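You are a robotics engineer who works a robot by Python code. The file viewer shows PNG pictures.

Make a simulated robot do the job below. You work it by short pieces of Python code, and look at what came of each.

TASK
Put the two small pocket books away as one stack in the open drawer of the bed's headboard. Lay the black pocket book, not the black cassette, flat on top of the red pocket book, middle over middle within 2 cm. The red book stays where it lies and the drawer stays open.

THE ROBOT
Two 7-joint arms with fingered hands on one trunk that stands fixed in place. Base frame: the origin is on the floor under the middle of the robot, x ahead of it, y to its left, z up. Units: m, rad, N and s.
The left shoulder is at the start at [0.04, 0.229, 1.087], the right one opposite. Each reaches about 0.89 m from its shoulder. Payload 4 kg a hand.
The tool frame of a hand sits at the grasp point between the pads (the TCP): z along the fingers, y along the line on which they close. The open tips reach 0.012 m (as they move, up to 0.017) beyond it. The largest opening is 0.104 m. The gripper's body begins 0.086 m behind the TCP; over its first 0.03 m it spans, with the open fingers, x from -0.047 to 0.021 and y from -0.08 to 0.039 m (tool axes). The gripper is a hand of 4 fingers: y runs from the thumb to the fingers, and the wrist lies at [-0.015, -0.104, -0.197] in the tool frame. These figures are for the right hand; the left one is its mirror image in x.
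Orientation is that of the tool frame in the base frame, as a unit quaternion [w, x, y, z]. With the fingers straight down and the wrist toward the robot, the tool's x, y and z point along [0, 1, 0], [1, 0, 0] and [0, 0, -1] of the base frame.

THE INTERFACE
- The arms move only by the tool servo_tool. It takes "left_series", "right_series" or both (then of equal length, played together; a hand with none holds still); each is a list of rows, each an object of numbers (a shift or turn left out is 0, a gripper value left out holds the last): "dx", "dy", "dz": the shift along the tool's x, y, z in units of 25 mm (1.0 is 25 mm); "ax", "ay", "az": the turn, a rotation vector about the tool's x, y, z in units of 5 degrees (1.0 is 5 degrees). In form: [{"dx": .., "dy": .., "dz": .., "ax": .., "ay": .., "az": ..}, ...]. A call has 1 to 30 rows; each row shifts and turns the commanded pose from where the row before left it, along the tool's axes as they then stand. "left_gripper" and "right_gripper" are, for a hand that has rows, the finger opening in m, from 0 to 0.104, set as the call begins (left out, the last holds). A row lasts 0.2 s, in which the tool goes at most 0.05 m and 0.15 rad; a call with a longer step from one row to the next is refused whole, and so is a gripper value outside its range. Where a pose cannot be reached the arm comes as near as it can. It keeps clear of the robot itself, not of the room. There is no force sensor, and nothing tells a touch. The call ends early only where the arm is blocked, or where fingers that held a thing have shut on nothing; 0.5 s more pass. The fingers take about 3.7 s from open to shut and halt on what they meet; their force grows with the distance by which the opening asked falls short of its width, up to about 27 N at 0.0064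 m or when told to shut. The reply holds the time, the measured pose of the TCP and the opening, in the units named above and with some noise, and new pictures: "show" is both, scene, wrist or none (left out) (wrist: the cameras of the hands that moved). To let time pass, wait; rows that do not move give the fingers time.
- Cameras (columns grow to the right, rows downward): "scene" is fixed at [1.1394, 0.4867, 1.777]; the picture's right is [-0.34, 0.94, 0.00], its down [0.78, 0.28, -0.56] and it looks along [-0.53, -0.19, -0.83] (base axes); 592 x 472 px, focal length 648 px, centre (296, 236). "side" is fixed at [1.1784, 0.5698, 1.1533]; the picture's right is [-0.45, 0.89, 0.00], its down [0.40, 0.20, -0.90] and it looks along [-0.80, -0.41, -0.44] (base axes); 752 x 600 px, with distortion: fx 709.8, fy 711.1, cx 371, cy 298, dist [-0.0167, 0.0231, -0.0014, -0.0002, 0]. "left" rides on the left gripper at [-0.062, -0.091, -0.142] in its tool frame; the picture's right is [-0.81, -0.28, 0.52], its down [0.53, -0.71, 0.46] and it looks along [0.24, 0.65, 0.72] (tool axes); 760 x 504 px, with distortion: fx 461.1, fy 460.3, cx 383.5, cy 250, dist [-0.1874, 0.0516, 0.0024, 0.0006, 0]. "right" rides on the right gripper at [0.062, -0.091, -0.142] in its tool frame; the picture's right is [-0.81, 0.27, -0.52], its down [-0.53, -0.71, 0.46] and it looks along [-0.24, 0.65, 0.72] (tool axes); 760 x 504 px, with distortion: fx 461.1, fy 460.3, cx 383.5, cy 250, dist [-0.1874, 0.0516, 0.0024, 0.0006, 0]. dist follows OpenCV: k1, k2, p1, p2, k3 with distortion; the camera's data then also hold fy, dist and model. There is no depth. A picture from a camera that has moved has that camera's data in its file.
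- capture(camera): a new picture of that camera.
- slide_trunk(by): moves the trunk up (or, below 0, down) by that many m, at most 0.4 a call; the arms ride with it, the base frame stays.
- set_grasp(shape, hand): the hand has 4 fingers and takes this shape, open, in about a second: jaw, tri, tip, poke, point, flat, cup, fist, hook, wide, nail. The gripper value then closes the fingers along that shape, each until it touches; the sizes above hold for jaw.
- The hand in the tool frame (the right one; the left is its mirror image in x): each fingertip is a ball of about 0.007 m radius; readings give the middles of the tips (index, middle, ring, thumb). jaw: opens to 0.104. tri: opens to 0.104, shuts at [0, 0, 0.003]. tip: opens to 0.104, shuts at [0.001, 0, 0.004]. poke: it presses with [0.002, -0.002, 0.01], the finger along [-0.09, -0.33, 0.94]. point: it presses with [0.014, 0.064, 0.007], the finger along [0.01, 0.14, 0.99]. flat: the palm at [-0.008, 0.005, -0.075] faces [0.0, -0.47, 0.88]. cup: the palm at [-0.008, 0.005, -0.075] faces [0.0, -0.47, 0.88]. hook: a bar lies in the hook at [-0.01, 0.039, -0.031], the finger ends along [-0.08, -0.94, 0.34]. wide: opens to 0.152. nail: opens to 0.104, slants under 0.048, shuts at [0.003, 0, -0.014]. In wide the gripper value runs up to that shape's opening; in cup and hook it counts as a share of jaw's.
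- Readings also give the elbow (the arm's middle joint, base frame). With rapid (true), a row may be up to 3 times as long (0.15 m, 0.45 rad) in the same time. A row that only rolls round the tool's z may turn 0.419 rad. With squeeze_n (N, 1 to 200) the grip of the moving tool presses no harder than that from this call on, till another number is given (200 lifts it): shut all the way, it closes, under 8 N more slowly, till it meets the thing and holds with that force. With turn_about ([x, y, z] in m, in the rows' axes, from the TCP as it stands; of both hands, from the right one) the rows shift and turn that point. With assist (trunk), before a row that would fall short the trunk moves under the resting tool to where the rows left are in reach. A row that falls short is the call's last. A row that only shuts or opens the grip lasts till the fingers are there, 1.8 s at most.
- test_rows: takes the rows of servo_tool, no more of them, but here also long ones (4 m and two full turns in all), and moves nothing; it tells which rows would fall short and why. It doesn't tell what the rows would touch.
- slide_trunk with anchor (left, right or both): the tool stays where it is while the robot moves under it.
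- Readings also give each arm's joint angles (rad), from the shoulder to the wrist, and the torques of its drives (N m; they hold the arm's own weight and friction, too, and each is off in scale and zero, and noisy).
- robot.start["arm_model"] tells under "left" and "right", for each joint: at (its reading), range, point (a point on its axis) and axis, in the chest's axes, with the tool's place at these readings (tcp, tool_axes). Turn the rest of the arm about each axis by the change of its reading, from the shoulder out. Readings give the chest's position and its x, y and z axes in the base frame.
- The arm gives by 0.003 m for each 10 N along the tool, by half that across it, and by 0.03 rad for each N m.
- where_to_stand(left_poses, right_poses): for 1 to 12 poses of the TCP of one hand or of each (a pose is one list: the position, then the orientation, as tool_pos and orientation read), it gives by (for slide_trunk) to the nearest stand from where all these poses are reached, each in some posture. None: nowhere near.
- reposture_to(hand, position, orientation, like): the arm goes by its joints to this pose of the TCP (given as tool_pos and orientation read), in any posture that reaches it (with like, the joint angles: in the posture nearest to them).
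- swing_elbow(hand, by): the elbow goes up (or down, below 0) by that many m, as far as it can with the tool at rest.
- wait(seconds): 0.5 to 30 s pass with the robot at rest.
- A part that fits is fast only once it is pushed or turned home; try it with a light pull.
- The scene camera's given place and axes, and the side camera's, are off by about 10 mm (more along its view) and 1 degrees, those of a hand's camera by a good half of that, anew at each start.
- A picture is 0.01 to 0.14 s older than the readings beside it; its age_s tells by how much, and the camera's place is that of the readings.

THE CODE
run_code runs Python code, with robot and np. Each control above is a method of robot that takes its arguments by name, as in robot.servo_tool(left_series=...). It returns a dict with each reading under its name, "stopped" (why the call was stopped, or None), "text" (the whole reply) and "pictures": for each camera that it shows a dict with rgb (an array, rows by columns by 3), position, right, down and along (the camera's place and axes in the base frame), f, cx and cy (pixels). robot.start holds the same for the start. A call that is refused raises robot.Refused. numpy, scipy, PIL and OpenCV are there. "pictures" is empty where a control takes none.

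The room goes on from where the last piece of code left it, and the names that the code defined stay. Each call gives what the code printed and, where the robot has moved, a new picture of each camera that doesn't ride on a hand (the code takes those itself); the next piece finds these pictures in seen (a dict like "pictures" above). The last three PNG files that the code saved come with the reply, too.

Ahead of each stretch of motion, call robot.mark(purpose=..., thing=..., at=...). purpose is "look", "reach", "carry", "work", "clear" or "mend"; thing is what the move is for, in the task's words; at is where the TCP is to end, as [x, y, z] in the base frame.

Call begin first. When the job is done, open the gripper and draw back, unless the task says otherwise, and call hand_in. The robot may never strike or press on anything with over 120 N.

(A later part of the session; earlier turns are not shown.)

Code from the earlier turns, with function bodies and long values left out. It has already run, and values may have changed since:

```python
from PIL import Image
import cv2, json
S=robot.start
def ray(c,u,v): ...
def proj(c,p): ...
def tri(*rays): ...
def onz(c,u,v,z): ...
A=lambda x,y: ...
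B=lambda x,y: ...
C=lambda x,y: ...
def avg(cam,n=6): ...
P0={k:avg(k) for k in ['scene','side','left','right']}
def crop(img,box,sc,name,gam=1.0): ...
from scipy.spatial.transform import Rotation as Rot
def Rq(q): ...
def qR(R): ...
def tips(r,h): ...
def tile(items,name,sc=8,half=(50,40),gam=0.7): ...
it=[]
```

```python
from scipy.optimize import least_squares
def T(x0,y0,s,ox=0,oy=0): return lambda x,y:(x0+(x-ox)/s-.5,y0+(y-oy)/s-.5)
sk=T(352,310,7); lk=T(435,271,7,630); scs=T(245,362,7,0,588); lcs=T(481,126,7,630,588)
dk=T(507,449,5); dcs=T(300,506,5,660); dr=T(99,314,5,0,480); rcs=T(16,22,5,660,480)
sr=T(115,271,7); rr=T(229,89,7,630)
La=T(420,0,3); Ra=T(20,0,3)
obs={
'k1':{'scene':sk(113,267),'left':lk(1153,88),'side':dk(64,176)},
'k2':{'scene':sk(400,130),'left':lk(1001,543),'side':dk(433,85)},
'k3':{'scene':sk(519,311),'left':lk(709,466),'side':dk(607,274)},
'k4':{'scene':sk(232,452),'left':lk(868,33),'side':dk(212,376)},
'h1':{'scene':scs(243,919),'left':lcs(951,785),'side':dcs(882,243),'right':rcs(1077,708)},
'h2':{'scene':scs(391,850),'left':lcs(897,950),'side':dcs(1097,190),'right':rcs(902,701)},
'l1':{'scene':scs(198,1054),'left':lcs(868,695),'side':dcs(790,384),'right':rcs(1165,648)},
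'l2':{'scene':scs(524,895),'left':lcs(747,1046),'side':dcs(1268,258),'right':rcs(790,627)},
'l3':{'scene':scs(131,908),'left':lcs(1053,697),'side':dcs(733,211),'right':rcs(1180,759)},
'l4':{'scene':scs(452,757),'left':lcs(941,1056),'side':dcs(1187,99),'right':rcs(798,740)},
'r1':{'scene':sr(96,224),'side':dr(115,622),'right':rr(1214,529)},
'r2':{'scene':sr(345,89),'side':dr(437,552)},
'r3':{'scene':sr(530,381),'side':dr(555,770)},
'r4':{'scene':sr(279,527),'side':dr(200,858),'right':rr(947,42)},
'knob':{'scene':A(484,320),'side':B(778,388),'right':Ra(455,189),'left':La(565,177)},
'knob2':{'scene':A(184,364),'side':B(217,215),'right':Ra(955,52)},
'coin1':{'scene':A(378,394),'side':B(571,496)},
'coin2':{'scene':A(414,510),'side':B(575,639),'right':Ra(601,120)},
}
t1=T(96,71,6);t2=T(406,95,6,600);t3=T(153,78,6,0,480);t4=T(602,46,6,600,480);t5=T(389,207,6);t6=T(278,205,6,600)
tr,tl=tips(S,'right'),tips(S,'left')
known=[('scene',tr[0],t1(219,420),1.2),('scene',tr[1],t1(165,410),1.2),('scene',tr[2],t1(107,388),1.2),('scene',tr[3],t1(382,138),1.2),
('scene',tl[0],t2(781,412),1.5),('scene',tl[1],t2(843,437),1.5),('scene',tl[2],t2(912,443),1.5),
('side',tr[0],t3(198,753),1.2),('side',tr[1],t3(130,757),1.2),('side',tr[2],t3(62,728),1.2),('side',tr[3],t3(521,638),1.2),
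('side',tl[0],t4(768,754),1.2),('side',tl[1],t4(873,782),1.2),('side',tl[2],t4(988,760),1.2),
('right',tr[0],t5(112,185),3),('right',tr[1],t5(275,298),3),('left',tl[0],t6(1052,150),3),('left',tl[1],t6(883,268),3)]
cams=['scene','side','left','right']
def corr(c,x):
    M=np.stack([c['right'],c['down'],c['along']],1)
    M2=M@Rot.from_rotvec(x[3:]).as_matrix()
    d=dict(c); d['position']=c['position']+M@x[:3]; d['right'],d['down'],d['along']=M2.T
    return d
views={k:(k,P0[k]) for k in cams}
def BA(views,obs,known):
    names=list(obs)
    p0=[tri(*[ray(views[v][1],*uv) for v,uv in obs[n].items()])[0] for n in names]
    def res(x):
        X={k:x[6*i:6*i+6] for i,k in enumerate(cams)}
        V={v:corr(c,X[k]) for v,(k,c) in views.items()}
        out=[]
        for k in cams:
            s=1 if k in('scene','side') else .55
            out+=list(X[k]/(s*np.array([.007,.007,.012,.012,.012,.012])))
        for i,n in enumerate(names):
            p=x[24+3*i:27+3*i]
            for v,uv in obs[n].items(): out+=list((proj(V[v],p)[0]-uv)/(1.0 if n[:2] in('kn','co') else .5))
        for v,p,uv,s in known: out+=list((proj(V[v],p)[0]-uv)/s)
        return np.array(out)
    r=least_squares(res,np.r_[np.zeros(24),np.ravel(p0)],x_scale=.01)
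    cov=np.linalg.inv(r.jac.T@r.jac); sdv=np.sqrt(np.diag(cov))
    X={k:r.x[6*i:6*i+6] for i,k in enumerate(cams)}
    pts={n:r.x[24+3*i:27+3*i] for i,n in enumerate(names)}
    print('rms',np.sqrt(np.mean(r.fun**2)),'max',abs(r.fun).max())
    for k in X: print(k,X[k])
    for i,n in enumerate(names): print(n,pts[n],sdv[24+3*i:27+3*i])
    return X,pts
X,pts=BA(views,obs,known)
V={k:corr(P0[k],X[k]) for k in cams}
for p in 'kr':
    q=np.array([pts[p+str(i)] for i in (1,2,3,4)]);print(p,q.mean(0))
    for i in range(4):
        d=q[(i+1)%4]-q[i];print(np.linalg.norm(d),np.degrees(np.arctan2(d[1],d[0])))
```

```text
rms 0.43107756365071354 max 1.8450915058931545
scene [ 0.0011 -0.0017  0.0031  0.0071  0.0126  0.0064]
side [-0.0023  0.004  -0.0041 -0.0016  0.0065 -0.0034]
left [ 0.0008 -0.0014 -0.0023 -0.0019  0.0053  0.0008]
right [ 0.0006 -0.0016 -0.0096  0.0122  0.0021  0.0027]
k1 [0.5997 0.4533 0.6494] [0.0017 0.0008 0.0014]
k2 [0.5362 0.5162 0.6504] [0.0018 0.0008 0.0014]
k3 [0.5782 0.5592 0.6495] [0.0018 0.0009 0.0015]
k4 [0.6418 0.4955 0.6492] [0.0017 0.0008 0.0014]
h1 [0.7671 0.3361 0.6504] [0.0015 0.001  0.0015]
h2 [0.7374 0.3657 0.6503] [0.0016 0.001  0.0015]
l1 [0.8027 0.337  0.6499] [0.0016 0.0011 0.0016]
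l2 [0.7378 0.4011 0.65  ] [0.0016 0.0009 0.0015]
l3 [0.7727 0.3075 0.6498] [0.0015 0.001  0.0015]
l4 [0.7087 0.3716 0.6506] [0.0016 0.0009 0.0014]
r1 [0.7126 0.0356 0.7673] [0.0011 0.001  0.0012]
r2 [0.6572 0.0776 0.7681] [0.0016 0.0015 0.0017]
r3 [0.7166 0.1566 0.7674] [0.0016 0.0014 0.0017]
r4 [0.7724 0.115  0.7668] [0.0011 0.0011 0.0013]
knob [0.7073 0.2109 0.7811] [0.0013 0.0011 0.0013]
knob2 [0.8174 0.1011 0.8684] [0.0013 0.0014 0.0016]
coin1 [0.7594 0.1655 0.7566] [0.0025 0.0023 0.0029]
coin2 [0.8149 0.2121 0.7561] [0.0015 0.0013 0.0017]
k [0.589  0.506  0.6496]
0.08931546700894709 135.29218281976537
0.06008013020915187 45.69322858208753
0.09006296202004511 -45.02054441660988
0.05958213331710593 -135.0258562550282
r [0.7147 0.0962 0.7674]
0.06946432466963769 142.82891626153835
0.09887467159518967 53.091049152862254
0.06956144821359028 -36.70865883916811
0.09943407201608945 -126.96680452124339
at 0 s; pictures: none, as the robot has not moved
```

```python
U=np.array([1,1,0])/2**.5; N=np.array([-1,1,0])/2**.5
rc=np.mean([pts['r%d'%i] for i in (1,2,3,4)],0); kc=np.mean([pts['k%d'%i] for i in (1,2,3,4)],0)
def loc(p): return np.array([(p-rc)@U,(p-rc)@N,p[2]])
S2=T(0,0,2)
g={'front_far_top':{'scene':A(316,56),'side':B(610,69),'right':Ra(720,585)},
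'front_near_top':{'scene':A(566,616),'side':B(793,663),'left':La(135,103)},
'sidewall_far_front':{'scene':A(308,87),'side':B(592,117),'right':Ra(742,570)},
'shelf_corner':{'scene':S2(133,445),'side':(55,172),'right':Ra(1368,358)},
'panel_top':{'scene':S2(107,394),'side':(46,127),'right':(517,87)},
}
for n,o in g.items():
    p,e=tri(*[ray(V[v],*uv) for v,uv in o.items()]);print(n,p,loc(p),np.round(e,4))
for n in ['r1','r2','r3','r4','knob','knob2','coin1','coin2']: print(n,loc(pts[n]))
# thickness
for nm,uv in [('k4',dk(211,408)),('k3',dk(600,306)),('k1',dk(62,208)),('r4',dr(207,902))]:
    zs=np.arange(0,.02,.0002); e=[np.linalg.norm(proj(V['side'],pts[nm]-[0,0,z])[0]-uv) for z in zs]; print(nm,zs[np.argmin(e)],min(e))
# top-down orthophotos
def ortho(c,z,ctr,half=.25,res=.0005,ax=(U,N)):
    g=np.arange(-half,half,res); a,b=np.meshgrid(g,-g)
    p=ctr*[1,1,0]+a[...,None]*ax[0]+b[...,None]*ax[1]+[0,0,z]
    uv=proj(c,p.reshape(-1,3)).reshape(len(g),len(g),2).astype(np.float32)
    im=cv2.remap(c['rgb'],uv[...,0],uv[...,1],cv2.INTER_CUBIC)
    return (255*(im/255.)**.7).astype(np.uint8)
im=ortho(V['scene'],0.826,rc)
for i in range(0,1000,100): cv2.line(im,(i,0),(i,999),(0,255,0),1);cv2.line(im,(0,i),(999,i),(0,255,0),1)
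Image.fromarray(im).save('a.png')
crop(P0['side']['rgb'],(0,0,752,600),2,'b.png',0.7)
crop(P0['right']['rgb'],(0,0,760,504),2,'c.png',0.6)
```

```text
front_far_top [0.5958 0.0587 0.819 ] [-0.1106  0.0575  0.819 ] [0.0011 0.0008 0.0006]
front_near_top [0.8592 0.3223 0.8197] [0.2621 0.0577 0.8197] [0.0017 0.0014 0.0011]
sidewall_far_front [0.612  0.0588 0.807 ] [-0.099   0.0461  0.807 ] [0.0011 0.0021 0.0031]
shelf_corner [ 0.6862 -0.0491  0.9362] [-0.1229 -0.0826  0.9362] [0.0001 0.0002 0.    ]
panel_top [ 0.6791 -0.0566  0.9831] [-0.1332 -0.0829  0.9831] [0.0055 0.0022 0.0045]
r1 [-0.0444 -0.0414  0.7673]
r2 [-0.0538  0.0275  0.7681]
r3 [0.0441 0.0414 0.7674]
r4 [ 0.0541 -0.0275  0.7668]
knob [0.0759 0.0863 0.7811]
knob2 [ 0.0761 -0.0692  0.8684]
coin1 [0.0807 0.0174 0.7566]
coin2 [0.1528 0.0111 0.7561]
k4 0.008400000000000001 0.3554586880698195
k3 0.0086 0.28616082125593123
k1 0.0082 0.32092986876398855
r4 0.0102 0.10969388883701435
at 0 s; pictures: a.png, b.png, c.png
```

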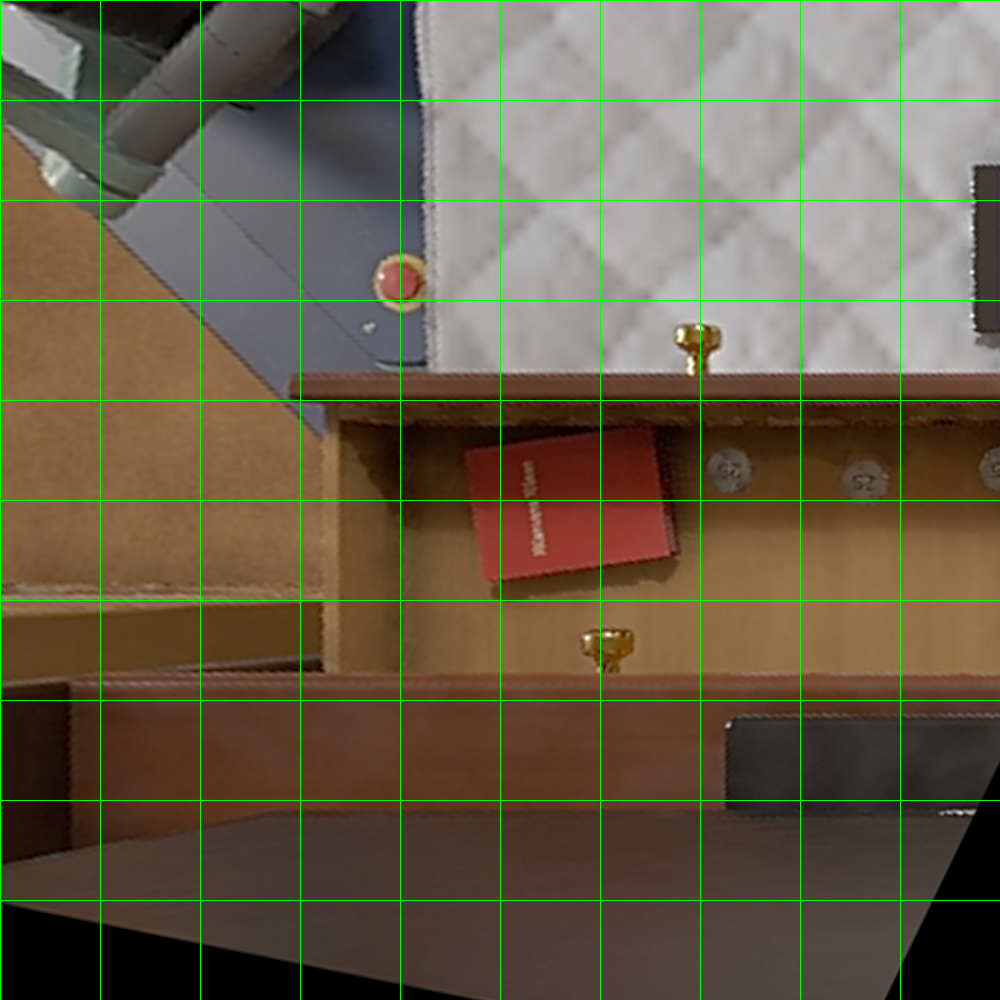

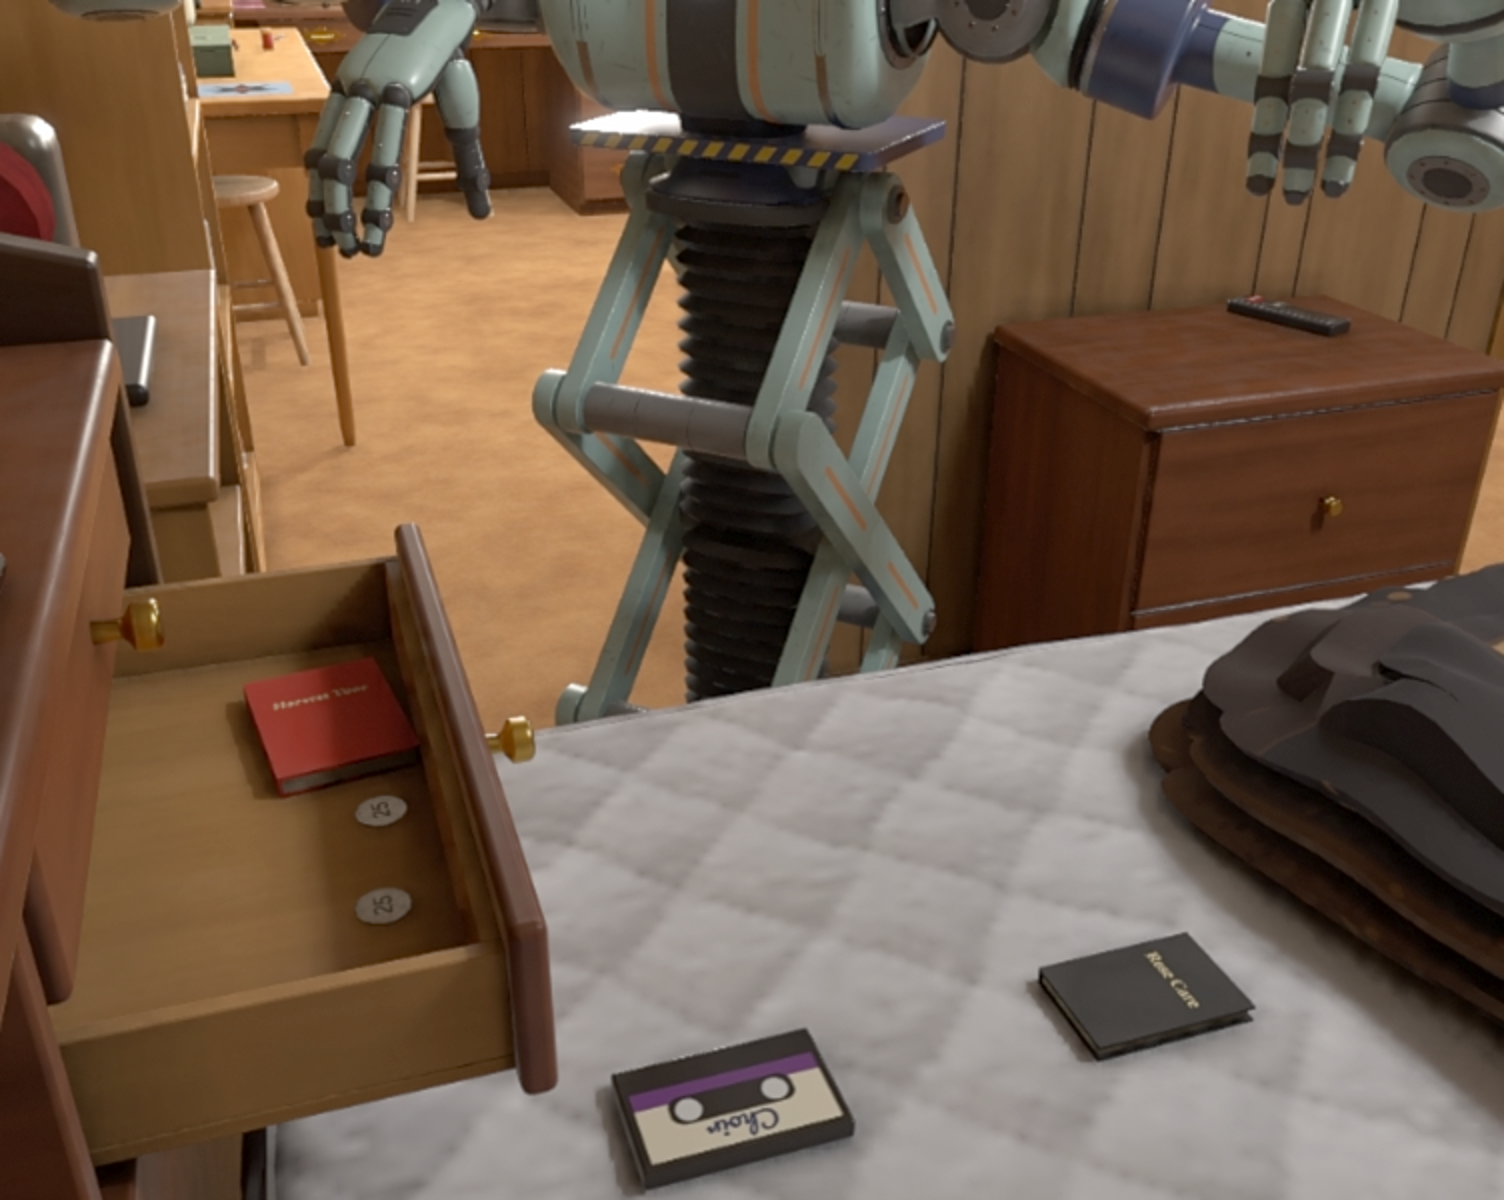

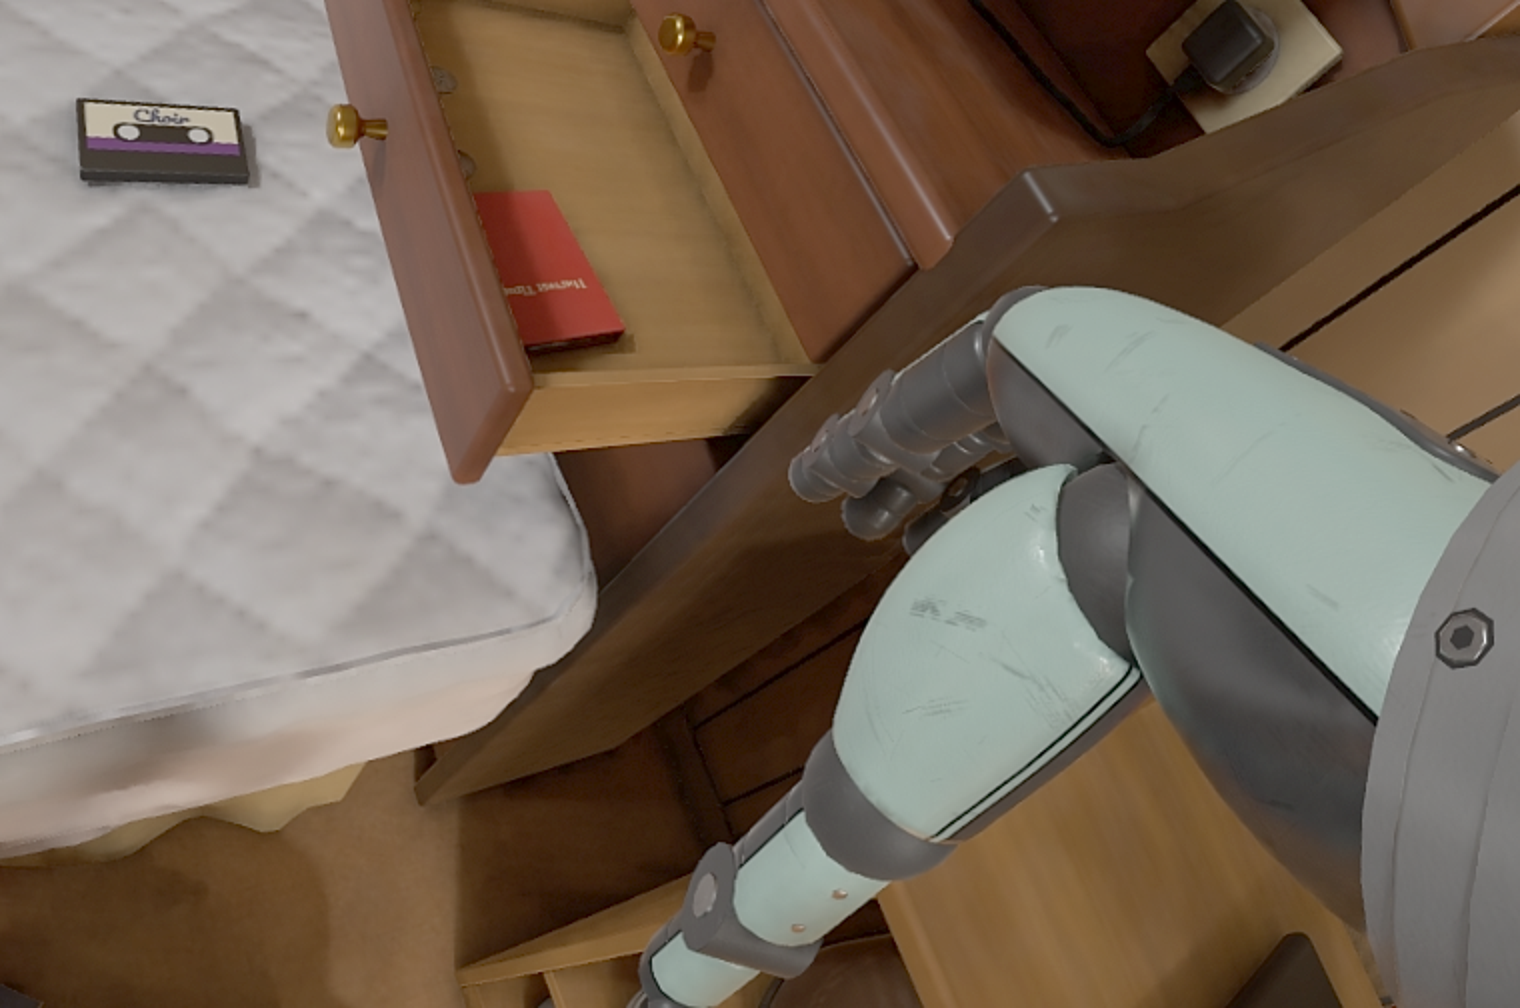

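```python
for uv in [B(580,124),B(718,700),B(690,600)]: print('inner top',loc(onz(V['side'],*uv,0.807)))
for uv in [B(592,243),B(640,480),B(690,690)]: print('inner floor',loc(onz(V['side'],*uv,0.757)))
def Rdown(yaw,pitch=0,roll=0):
    a=np.radians(yaw); y=np.array([np.cos(a),np.sin(a),0]); z=np.array([0,0,-1.])
    return np.stack([np.cross(y,z),y,z],1)@Rot.from_rotvec(np.radians([pitch,roll,0])).as_matrix()
def rows_from(p,R,poses):
    rows=[]
    for p2,R2 in poses:
        d=R.T@(p2-p)/.025; a=np.degrees(Rot.from_matrix(R.T@R2).as_rotvec())/5
        rows.append(dict(zip(['dx','dy','dz','ax','ay','az'],map(float,np.r_[d,a])))); p,R=p2,R2
    return rows
def slerp(R0,R1,s): return R0@Rot.from_rotvec(s*Rot.from_matrix(R0.T@R1).as_rotvec()).as_matrix()
def bez(cp,t):
    cp=[np.array(c,float) for c in cp]
    while len(cp)>1: cp=[(1-t)*a+t*b for a,b in zip(cp,cp[1:])]
    return cp[0]
def ease(t): t=np.clip(t,0,1); return t*t*(3-2*t)
def path(cp,R0,R1,n,rs=(0,1)):
    ts=np.linspace(0,1,400); q=np.array([bez(cp,t) for t in ts]); L=np.r_[0,np.cumsum(np.linalg.norm(np.diff(q,axis=0),axis=1))]; L/=L[-1]
    out=[]
    for i in range(1,n+1):
        s=ease(i/n); out.append((bez(cp,np.interp(s,L,ts)),slerp(R0,R1,ease((i/n-rs[0])/(rs[1]-rs[0])))))
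    return out
p0=np.array(S['left_tool_pos']);R0=Rq(S['left_orientation'])
Rg=Rdown(45.2)
pre=kc*[1,1,0]-0.004*Rg[:,0]+[0,0,0.695]
poses1=path([p0,p0*[1,1,0]+(pre-p0)*[.6,.6,0]+[0,0,.95],pre+[0,0,.15],pre],R0,Rg,14)
rows1=rows_from(p0,R0,poses1)
print(max(np.linalg.norm([r['dx'],r['dy'],r['dz']])*.025 for r in rows1))
Rp=Rdown(-37)
pl=rc+0.008*Rp[:,1]+[0,0,.016]
extra=[(pre-[0,0,.04],Rg),(pre+[0,0,.1],Rg),(np.array([.64,.3,.88]),Rdown(0)),(pl+[0,0,.09],Rp),(pl,Rp)]
print(robot.test_rows(left_series=rows_from(p0,R0,poses1+extra))['text'])
print(robot.where_to_stand(left_poses=[list(map(float,p))+qR(R) for p,R in extra])['text'])
crop(P0['side']['rgb'],(160,250,290,550),4,'a.png',0.5)
```

```text
inner top [-0.0914  0.0427  0.807 ]
inner top [0.2531 0.0412 0.807 ]
inner top [0.212  0.0404 0.807 ]
inner floor [-0.0892  0.0418  0.757 ]
inner floor [0.0789 0.0395 0.757 ]
inner floor [0.1864 0.0399 0.757 ]
0.04319851047202786
every row is in reach
left fingertips at the last pose, as now bent (base frame): [[0.762, 0.052, 0.782], [0.773, 0.065, 0.781], [0.784, 0.078, 0.785], [0.672, 0.127, 0.783]]
by: -0.1
at 0 s; pictures: scene, side, a.png
```

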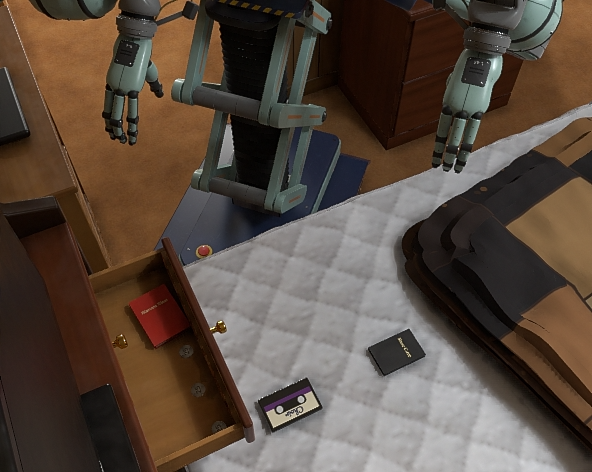

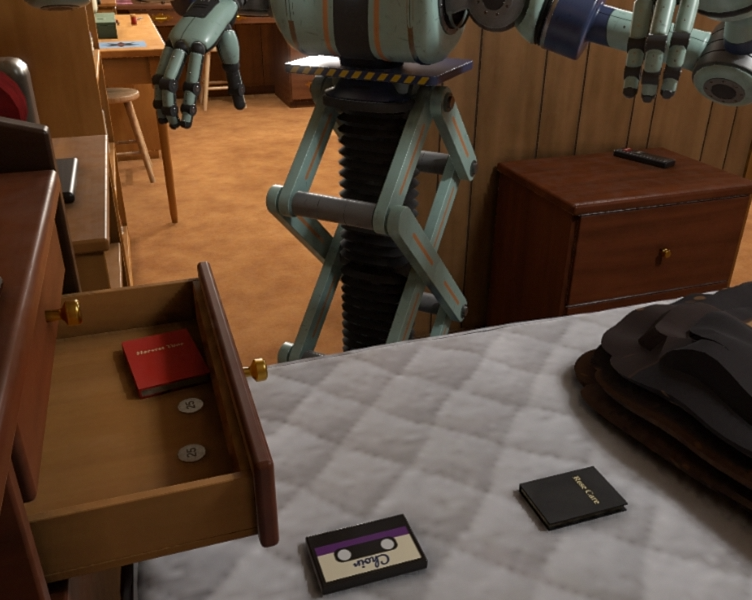

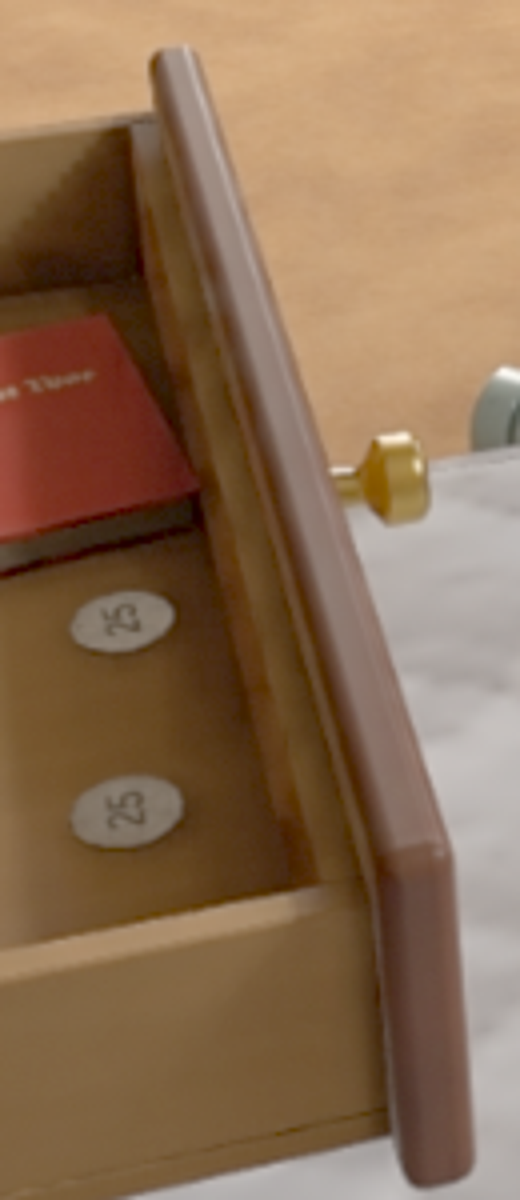

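```python
robot.mark(purpose='reach',thing='black pocket book',at=[float(pre[0]),float(pre[1]),0.657])
r=robot.servo_tool(left_series=rows1,left_gripper=0.078,show='wrist')
cmd=poses1[-1]
print(r['text']); print(cmd[0],qR(cmd[1]))
P1={k:avg(k) for k in ['scene','side','left']}
r1=r
Image.fromarray(P1['left']['rgb']).save('l.png')
crop(P1['side']['rgb'],(450,260,752,560),3,'b.png',0.7)
```

```text
time: 4.7
left_tool_pos: [0.5879, 0.5027, 0.6959]
left_orientation: [-0.004, 0.38, 0.925, -0.001]
left_grip_width: 0.0792
left_shape: jaw
left_fingertips: [[-0.0057, 0.0463, 0.0037], [0.0109, 0.0466, 0.0045], [0.0272, 0.0473, 0.0], [0.0003, -0.0466, 0.0028]]
left_joint angles: [0.49, 0.822, -0.403, 1.456, 0.358, -1.314, 1.019]
left_joint torques: [15.28, 11.79, 6.67, 5.41, -0.48, 0.58, -0.02]
left_elbow: [0.1767, 0.4736, 0.8809]
right_tool_pos: [0.4519, -0.0257, 0.9577]
right_orientation: [0.0, 0.707, 0.707, 0.0]
right_grip_width: 0.1037
right_shape: jaw
right_fingertips: [[0.0061, 0.0582, 0.0031], [-0.0116, 0.059, 0.004], [-0.0286, 0.059, 0.0003], [0.0, -0.0593, 0.002]]
right_joint angles: [1.639, 0.454, -1.395, 2.196, -2.063, 1.789, -1.503]
right_joint torques: [16.13, -0.85, 7.87, -1.82, -0.71, 0.04, 0.05]
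right_elbow: [0.3613, -0.3519, 1.1125]
left joints allow a turn about the tool's z of: [1.745, -1.396]
trunk travel left (down, up): [-0.292, 0.215]
chest position: [0.0139, 0.0012, 1.0864]
chest axes: [[0.9999, 0.0002, -0.0135], [-0.0002, 1.0, -0.0001], [0.0135, 0.0001, 0.9999]]
[0.5918 0.5032 0.695 ] [-2.454481897529249e-19, 0.38107037635027413, 0.9245460336123131, 1.3575104545523076e-19]
at 5 s; pictures: scene, side, l.png, b.png
```

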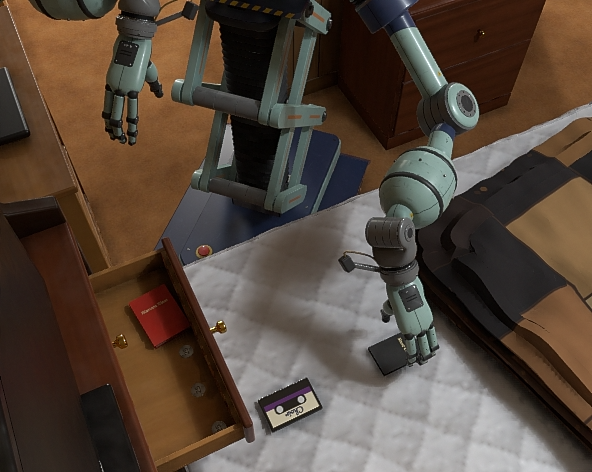

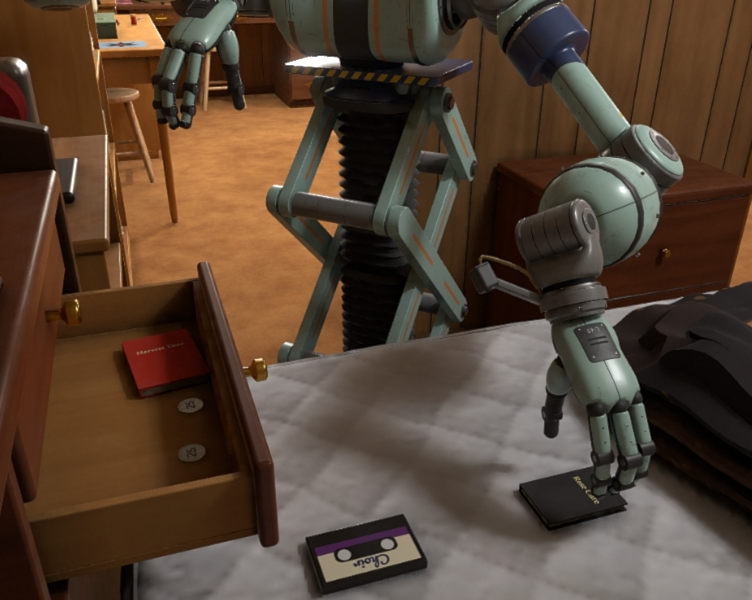

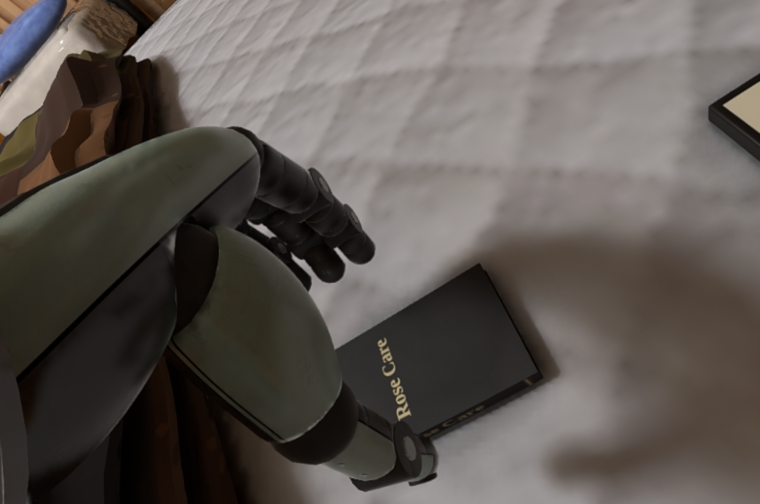

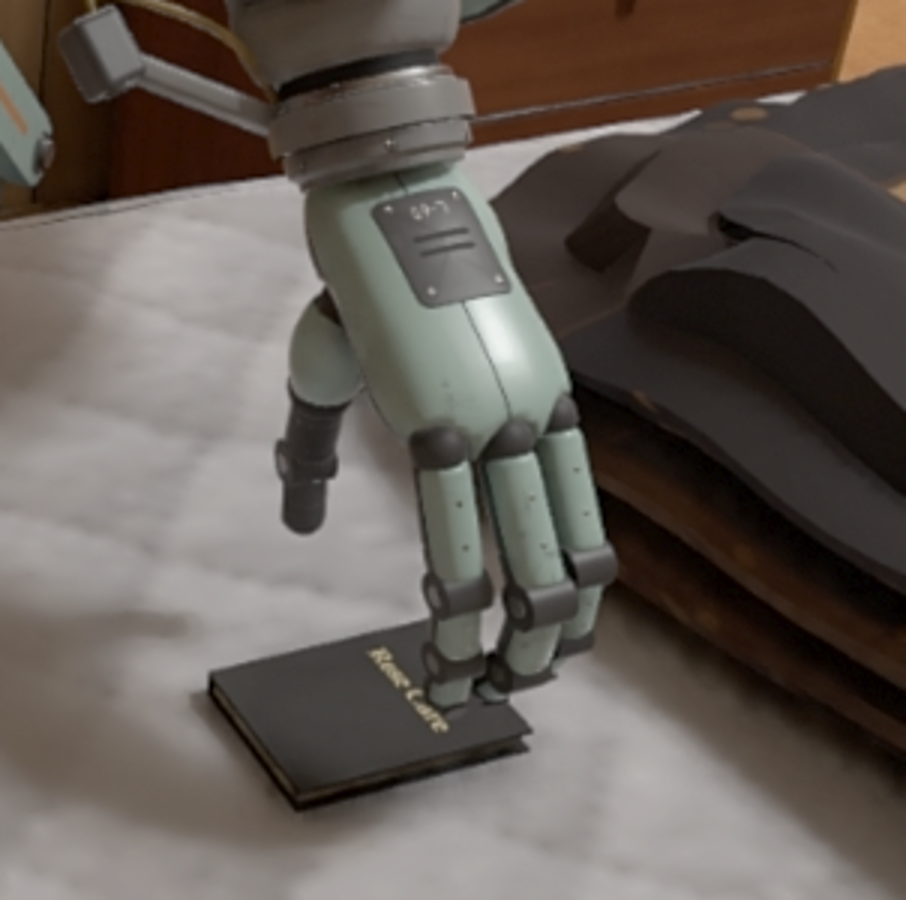

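```python
rr_=robot.capture(camera='left'); print(rr_['text'][:700])
V1={k:corr(P1[k],X[k]) for k in P1}
kk=np.array([pts['k%d'%i] for i in (1,2,3,4)])
pp=proj(V1['left'],np.vstack([kk,kk-[0,0,.0084],tips(r1,'left'),pts['l4']]));print(pp)
tile([(P1['left'],pp[3],pp),(P1['left'],pp[0],pp),(P1['left'],pp[8:10].mean(0),pp),(P1['left'],(725,110),pp)],'a.png',sc=7,half=(42,36),gam=.5)
ps=proj(V1['side'],tips(r1,'left'));pc=proj(V1['scene'],tips(r1,'left'))
tile([(P1['side'],ps[3]-[0,10],ps),(P1['side'],ps[1]-[0,10],ps),(P1['scene'],pc.mean(0),pc),(P1['left'],pp[11],pp)],'b.png',sc=7,half=(42,42),gam=.5)
```

```text
taken
[[533.0332 372.354 ]
 [360.7859 460.5844]
 [332.7632 353.3591]
 [477.1672 266.5982]
 [538.0029 376.9209]
 [370.4956 462.306 ]
 [341.8563 357.6562]
 [483.1958 273.6212]
 [360.1888 248.8726]
 [332.6406 268.0889]
 [299.802  280.9   ]
 [412.6388 451.2999]
 [784.2624 166.1474]]
origin 435 231
origin 491 336
origin 304 222
origin 683 74
origin 509 379
origin 570 435
origin 367 307
origin 371 409
at 5 s; pictures: a.png, b.png
```

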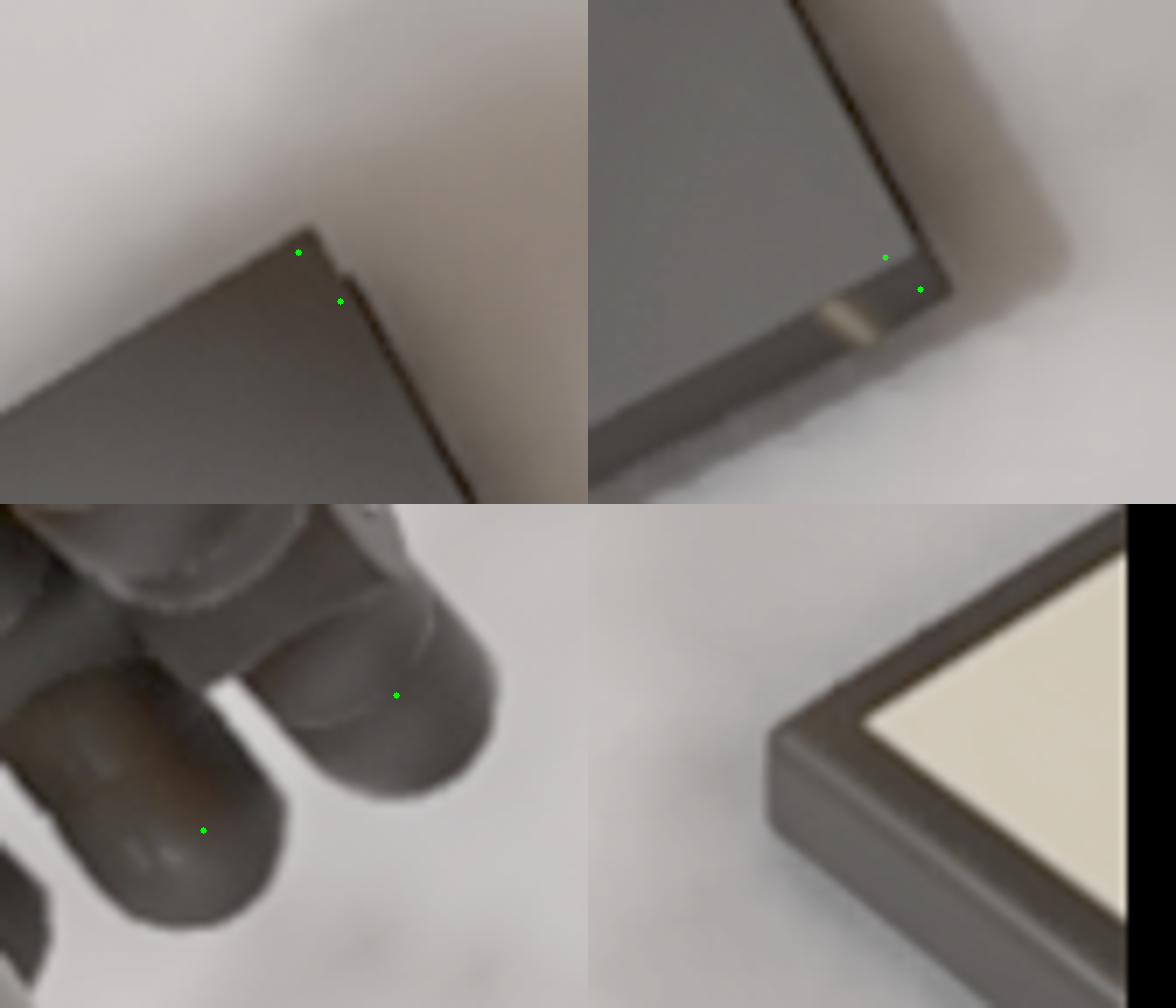

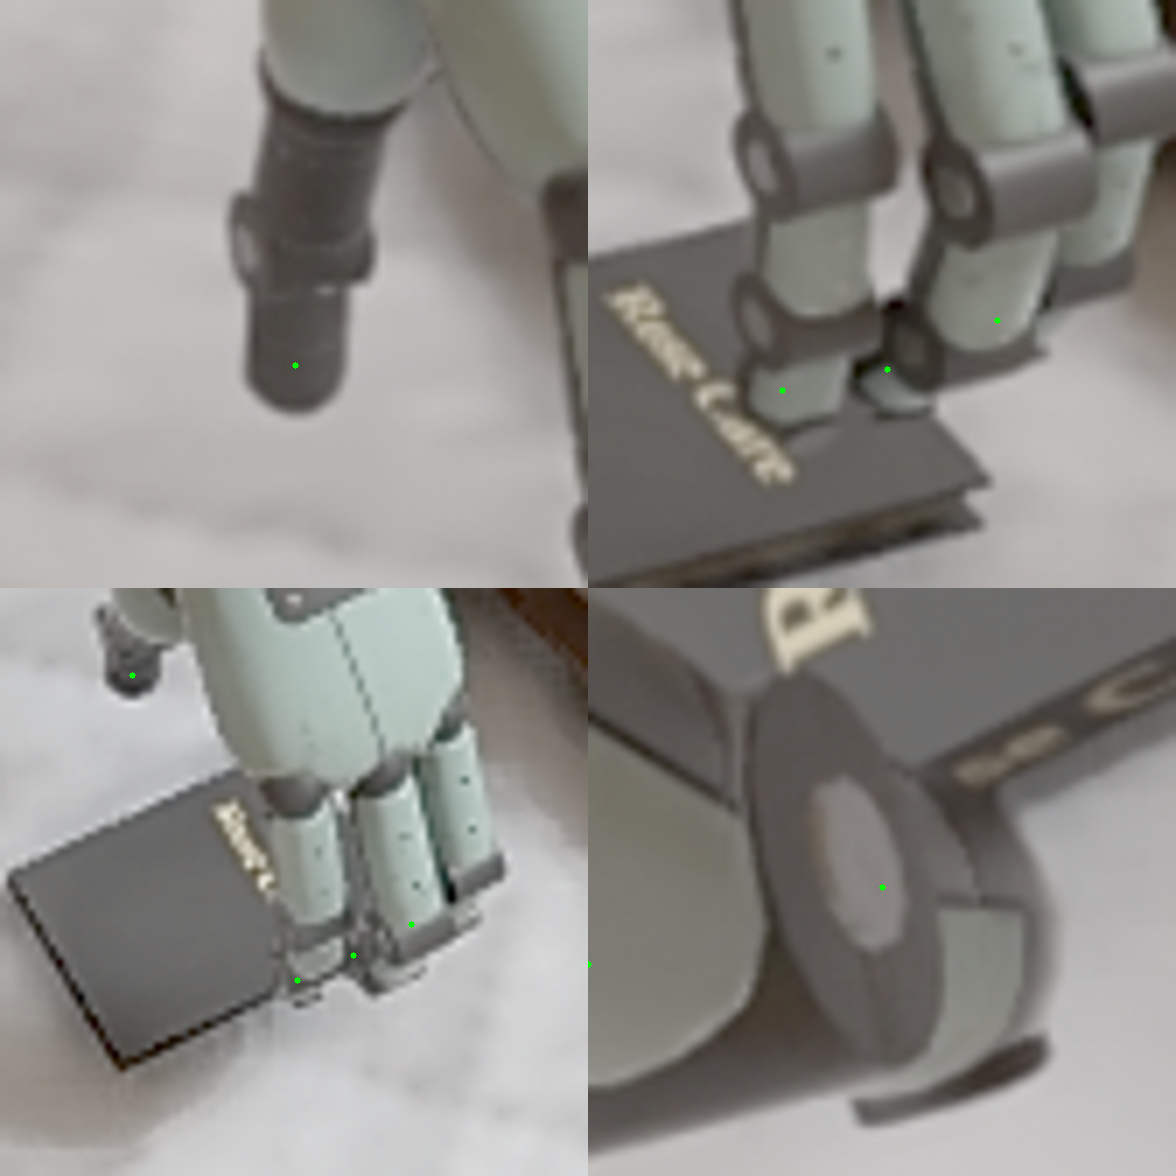

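```python
views.update({k+'1':(k,P1[k]) for k in P1})
a1=T(435,231,7);a2=T(491,336,7,588);a3=T(304,222,7,0,504);a4=T(683,74,7,588,504)
obs['k4']['left1']=a1(312,224);obs['k1']['left1']=a2(914,252)
b1=T(509,379,7);b2=T(570,435,7,588);b3=T(367,307,7,0,588)
t=tips(r1,'left')
known2=known+[('left1',t[0],a3(392,694),2),('left1',t[1],a3(182,825),2),('side1',t[3],b1(295,364),.7),('side1',t[0],b2(792,398),1),('side1',t[1],b2(895,372),1.2),('scene1',t[3],b3(132,670),.7)]
print(proj(V1['left'],pts['l2']),a4(860,722))
obs['l2']['left1']=a4(860,722)
X,pts=BA(views,obs,known2)
V={k:corr(P0[k],X[k]) for k in cams}
for p in 'kr':
    q=np.array([pts[p+str(i)] for i in (1,2,3,4)]);print(p,q.mean(0))
    for i in range(4):
        d=q[(i+1)%4]-q[i];print(np.linalg.norm(d),np.degrees(np.arctan2(d[1],d[0])))
for i in range(3):
    c=robot.capture(camera='left')['pictures']['left'];print(c['position'],c['along'])
print(r1['pictures']['left']['position'], np.array(r1['left_tool_pos'])+Rq(r1['left_orientation'])@[-.062,-.091,-.142])
```

```text
[[713.9805 112.5806]] (721.3571428571429, 104.64285714285714)
rms 0.4784724617531026 max 2.0580213956774496
scene [ 0.0023 -0.0027  0.0039  0.0059  0.0116  0.0074]
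side [-0.0027  0.0042 -0.0034 -0.0009  0.0068 -0.0031]
left [ 0.001  -0.0002  0.0029  0.0033  0.0056  0.0016]
right [ 0.0003 -0.0016 -0.0088  0.0136  0.0019  0.0052]
k1 [0.6009 0.4532 0.651 ] [0.0005 0.0005 0.0007]
k2 [0.5384 0.5157 0.6524] [0.0007 0.0005 0.0008]
k3 [0.5802 0.5584 0.6514] [0.0007 0.0005 0.0008]
k4 [0.6433 0.4951 0.651 ] [0.0005 0.0004 0.0007]
h1 [0.7679 0.3362 0.6518] [0.0007 0.0007 0.0009]
h2 [0.7383 0.3658 0.6517] [0.0007 0.0006 0.0009]
l1 [0.8034 0.3371 0.6513] [0.0007 0.0007 0.001 ]
l2 [0.7389 0.4009 0.6517] [0.0006 0.0006 0.0008]
l3 [0.7734 0.3077 0.6511] [0.0007 0.0007 0.001 ]
l4 [0.7096 0.3716 0.652 ] [0.0007 0.0006 0.0008]
r1 [0.7128 0.036  0.7679] [0.0008 0.0008 0.001 ]
r2 [0.6577 0.078  0.7689] [0.0015 0.0014 0.0015]
r3 [0.717  0.1569 0.7682] [0.0014 0.0012 0.0015]
r4 [0.7726 0.1153 0.7676] [0.0008 0.0008 0.0011]
knob [0.708  0.2114 0.7816] [0.001  0.0009 0.0011]
knob2 [0.8175 0.1013 0.8688] [0.0012 0.0012 0.0014]
coin1 [0.7598 0.1658 0.7574] [0.0023 0.0022 0.0027]
coin2 [0.8153 0.2123 0.757 ] [0.0011 0.0011 0.0014]
k [0.5907 0.5056 0.6514]
0.08843523242259184 135.01482577580552
0.059756425584930405 45.64097572183686
0.08942824648464044 -45.06675892125153
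0.0596184019164056 -135.3220105330108
r [0.715  0.0965 0.7681]
0.06930090060427893 142.68724386015154
0.09873816620445845 53.067484577487434
0.06945679532372076 -36.78595064819993
0.09937377254324933 -127.02571426183144
[0.5691 0.3935 0.8378] [ 0.2755  0.6305 -0.7256]
[0.5691 0.3935 0.8378] [ 0.2755  0.6305 -0.7256]
[0.5691 0.3935 0.8378] [ 0.2755  0.6305 -0.7256]
[0.5691 0.3935 0.8378] [0.5692 0.3942 0.8379]
at 5 s; pictures: none, as the robot has not moved
```

```python
rc=np.mean([pts['r%d'%i] for i in (1,2,3,4)],0); kc=np.mean([pts['k%d'%i] for i in (1,2,3,4)],0)
def pose(r): return np.array(r['left_tool_pos']),Rq(r['left_orientation'])
def brief(r):
    print('stopped',r['stopped'],'t',r['time'])
    for k in ['left_tool_pos','left_orientation','left_grip_width','left_fingertips','left_joint angles','left_joint torques','left_elbow','chest position']: print(k,r[k])
    print('tips',tips(r,'left'))
Rg=Rdown(45.0,pitch=-1)
pg=kc*[1,1,0]-0.004*Rg[:,0]+[0,0,0.654]
p,R=pose(r1)
poses2=path([p,pg+[0,0,.025],pg],R,Rg,5,rs=(0,.7))
robot.mark(purpose='reach',thing='black pocket book',at=[float(v) for v in pg])
r2=robot.servo_tool(left_series=rows_from(p,R,poses2),left_gripper=0.074,show='wrist')
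print(pg,qR(Rg));brief(r2)
P2={k:avg(k,4) for k in ['side','left']}
crop(P2['left']['rgb'],(200,150,660,504),2,'l.png',0.6)
crop(P2['side']['rgb'],(490,400,680,560),6,'b.png',0.6)
```

```text
[0.5935 0.5028 0.654 ] [0.003339500557173537, 0.382668860952593, 0.923844354009614, 0.00806226753668086]
stopped None t 6.0
left_tool_pos [0.5968, 0.5035, 0.6524]
left_orientation [0.005, 0.384, 0.923, 0.006]
left_grip_width 0.0731
left_fingertips [[-0.0058, 0.044, 0.0043], [0.0113, 0.0434, 0.0035], [0.0272, 0.045, -0.0003], [0.0002, -0.0435, 0.0032]]
left_joint angles [0.473, 0.768, -0.424, 1.353, 0.295, -1.192, 1.03]
left_joint torques [14.86, 11.6, 6.12, 5.48, -0.59, 0.58, 0.02]
left_elbow [0.1805, 0.4598, 0.869]
chest position [0.0141, 0.0012, 1.0864]
tips [[0.6322 0.5304 0.6488]
 [0.6197 0.5421 0.6495]
 [0.6095 0.5545 0.6532]
 [0.5659 0.473  0.6486]]
at 6 s; pictures: scene, side, l.png, b.png
```

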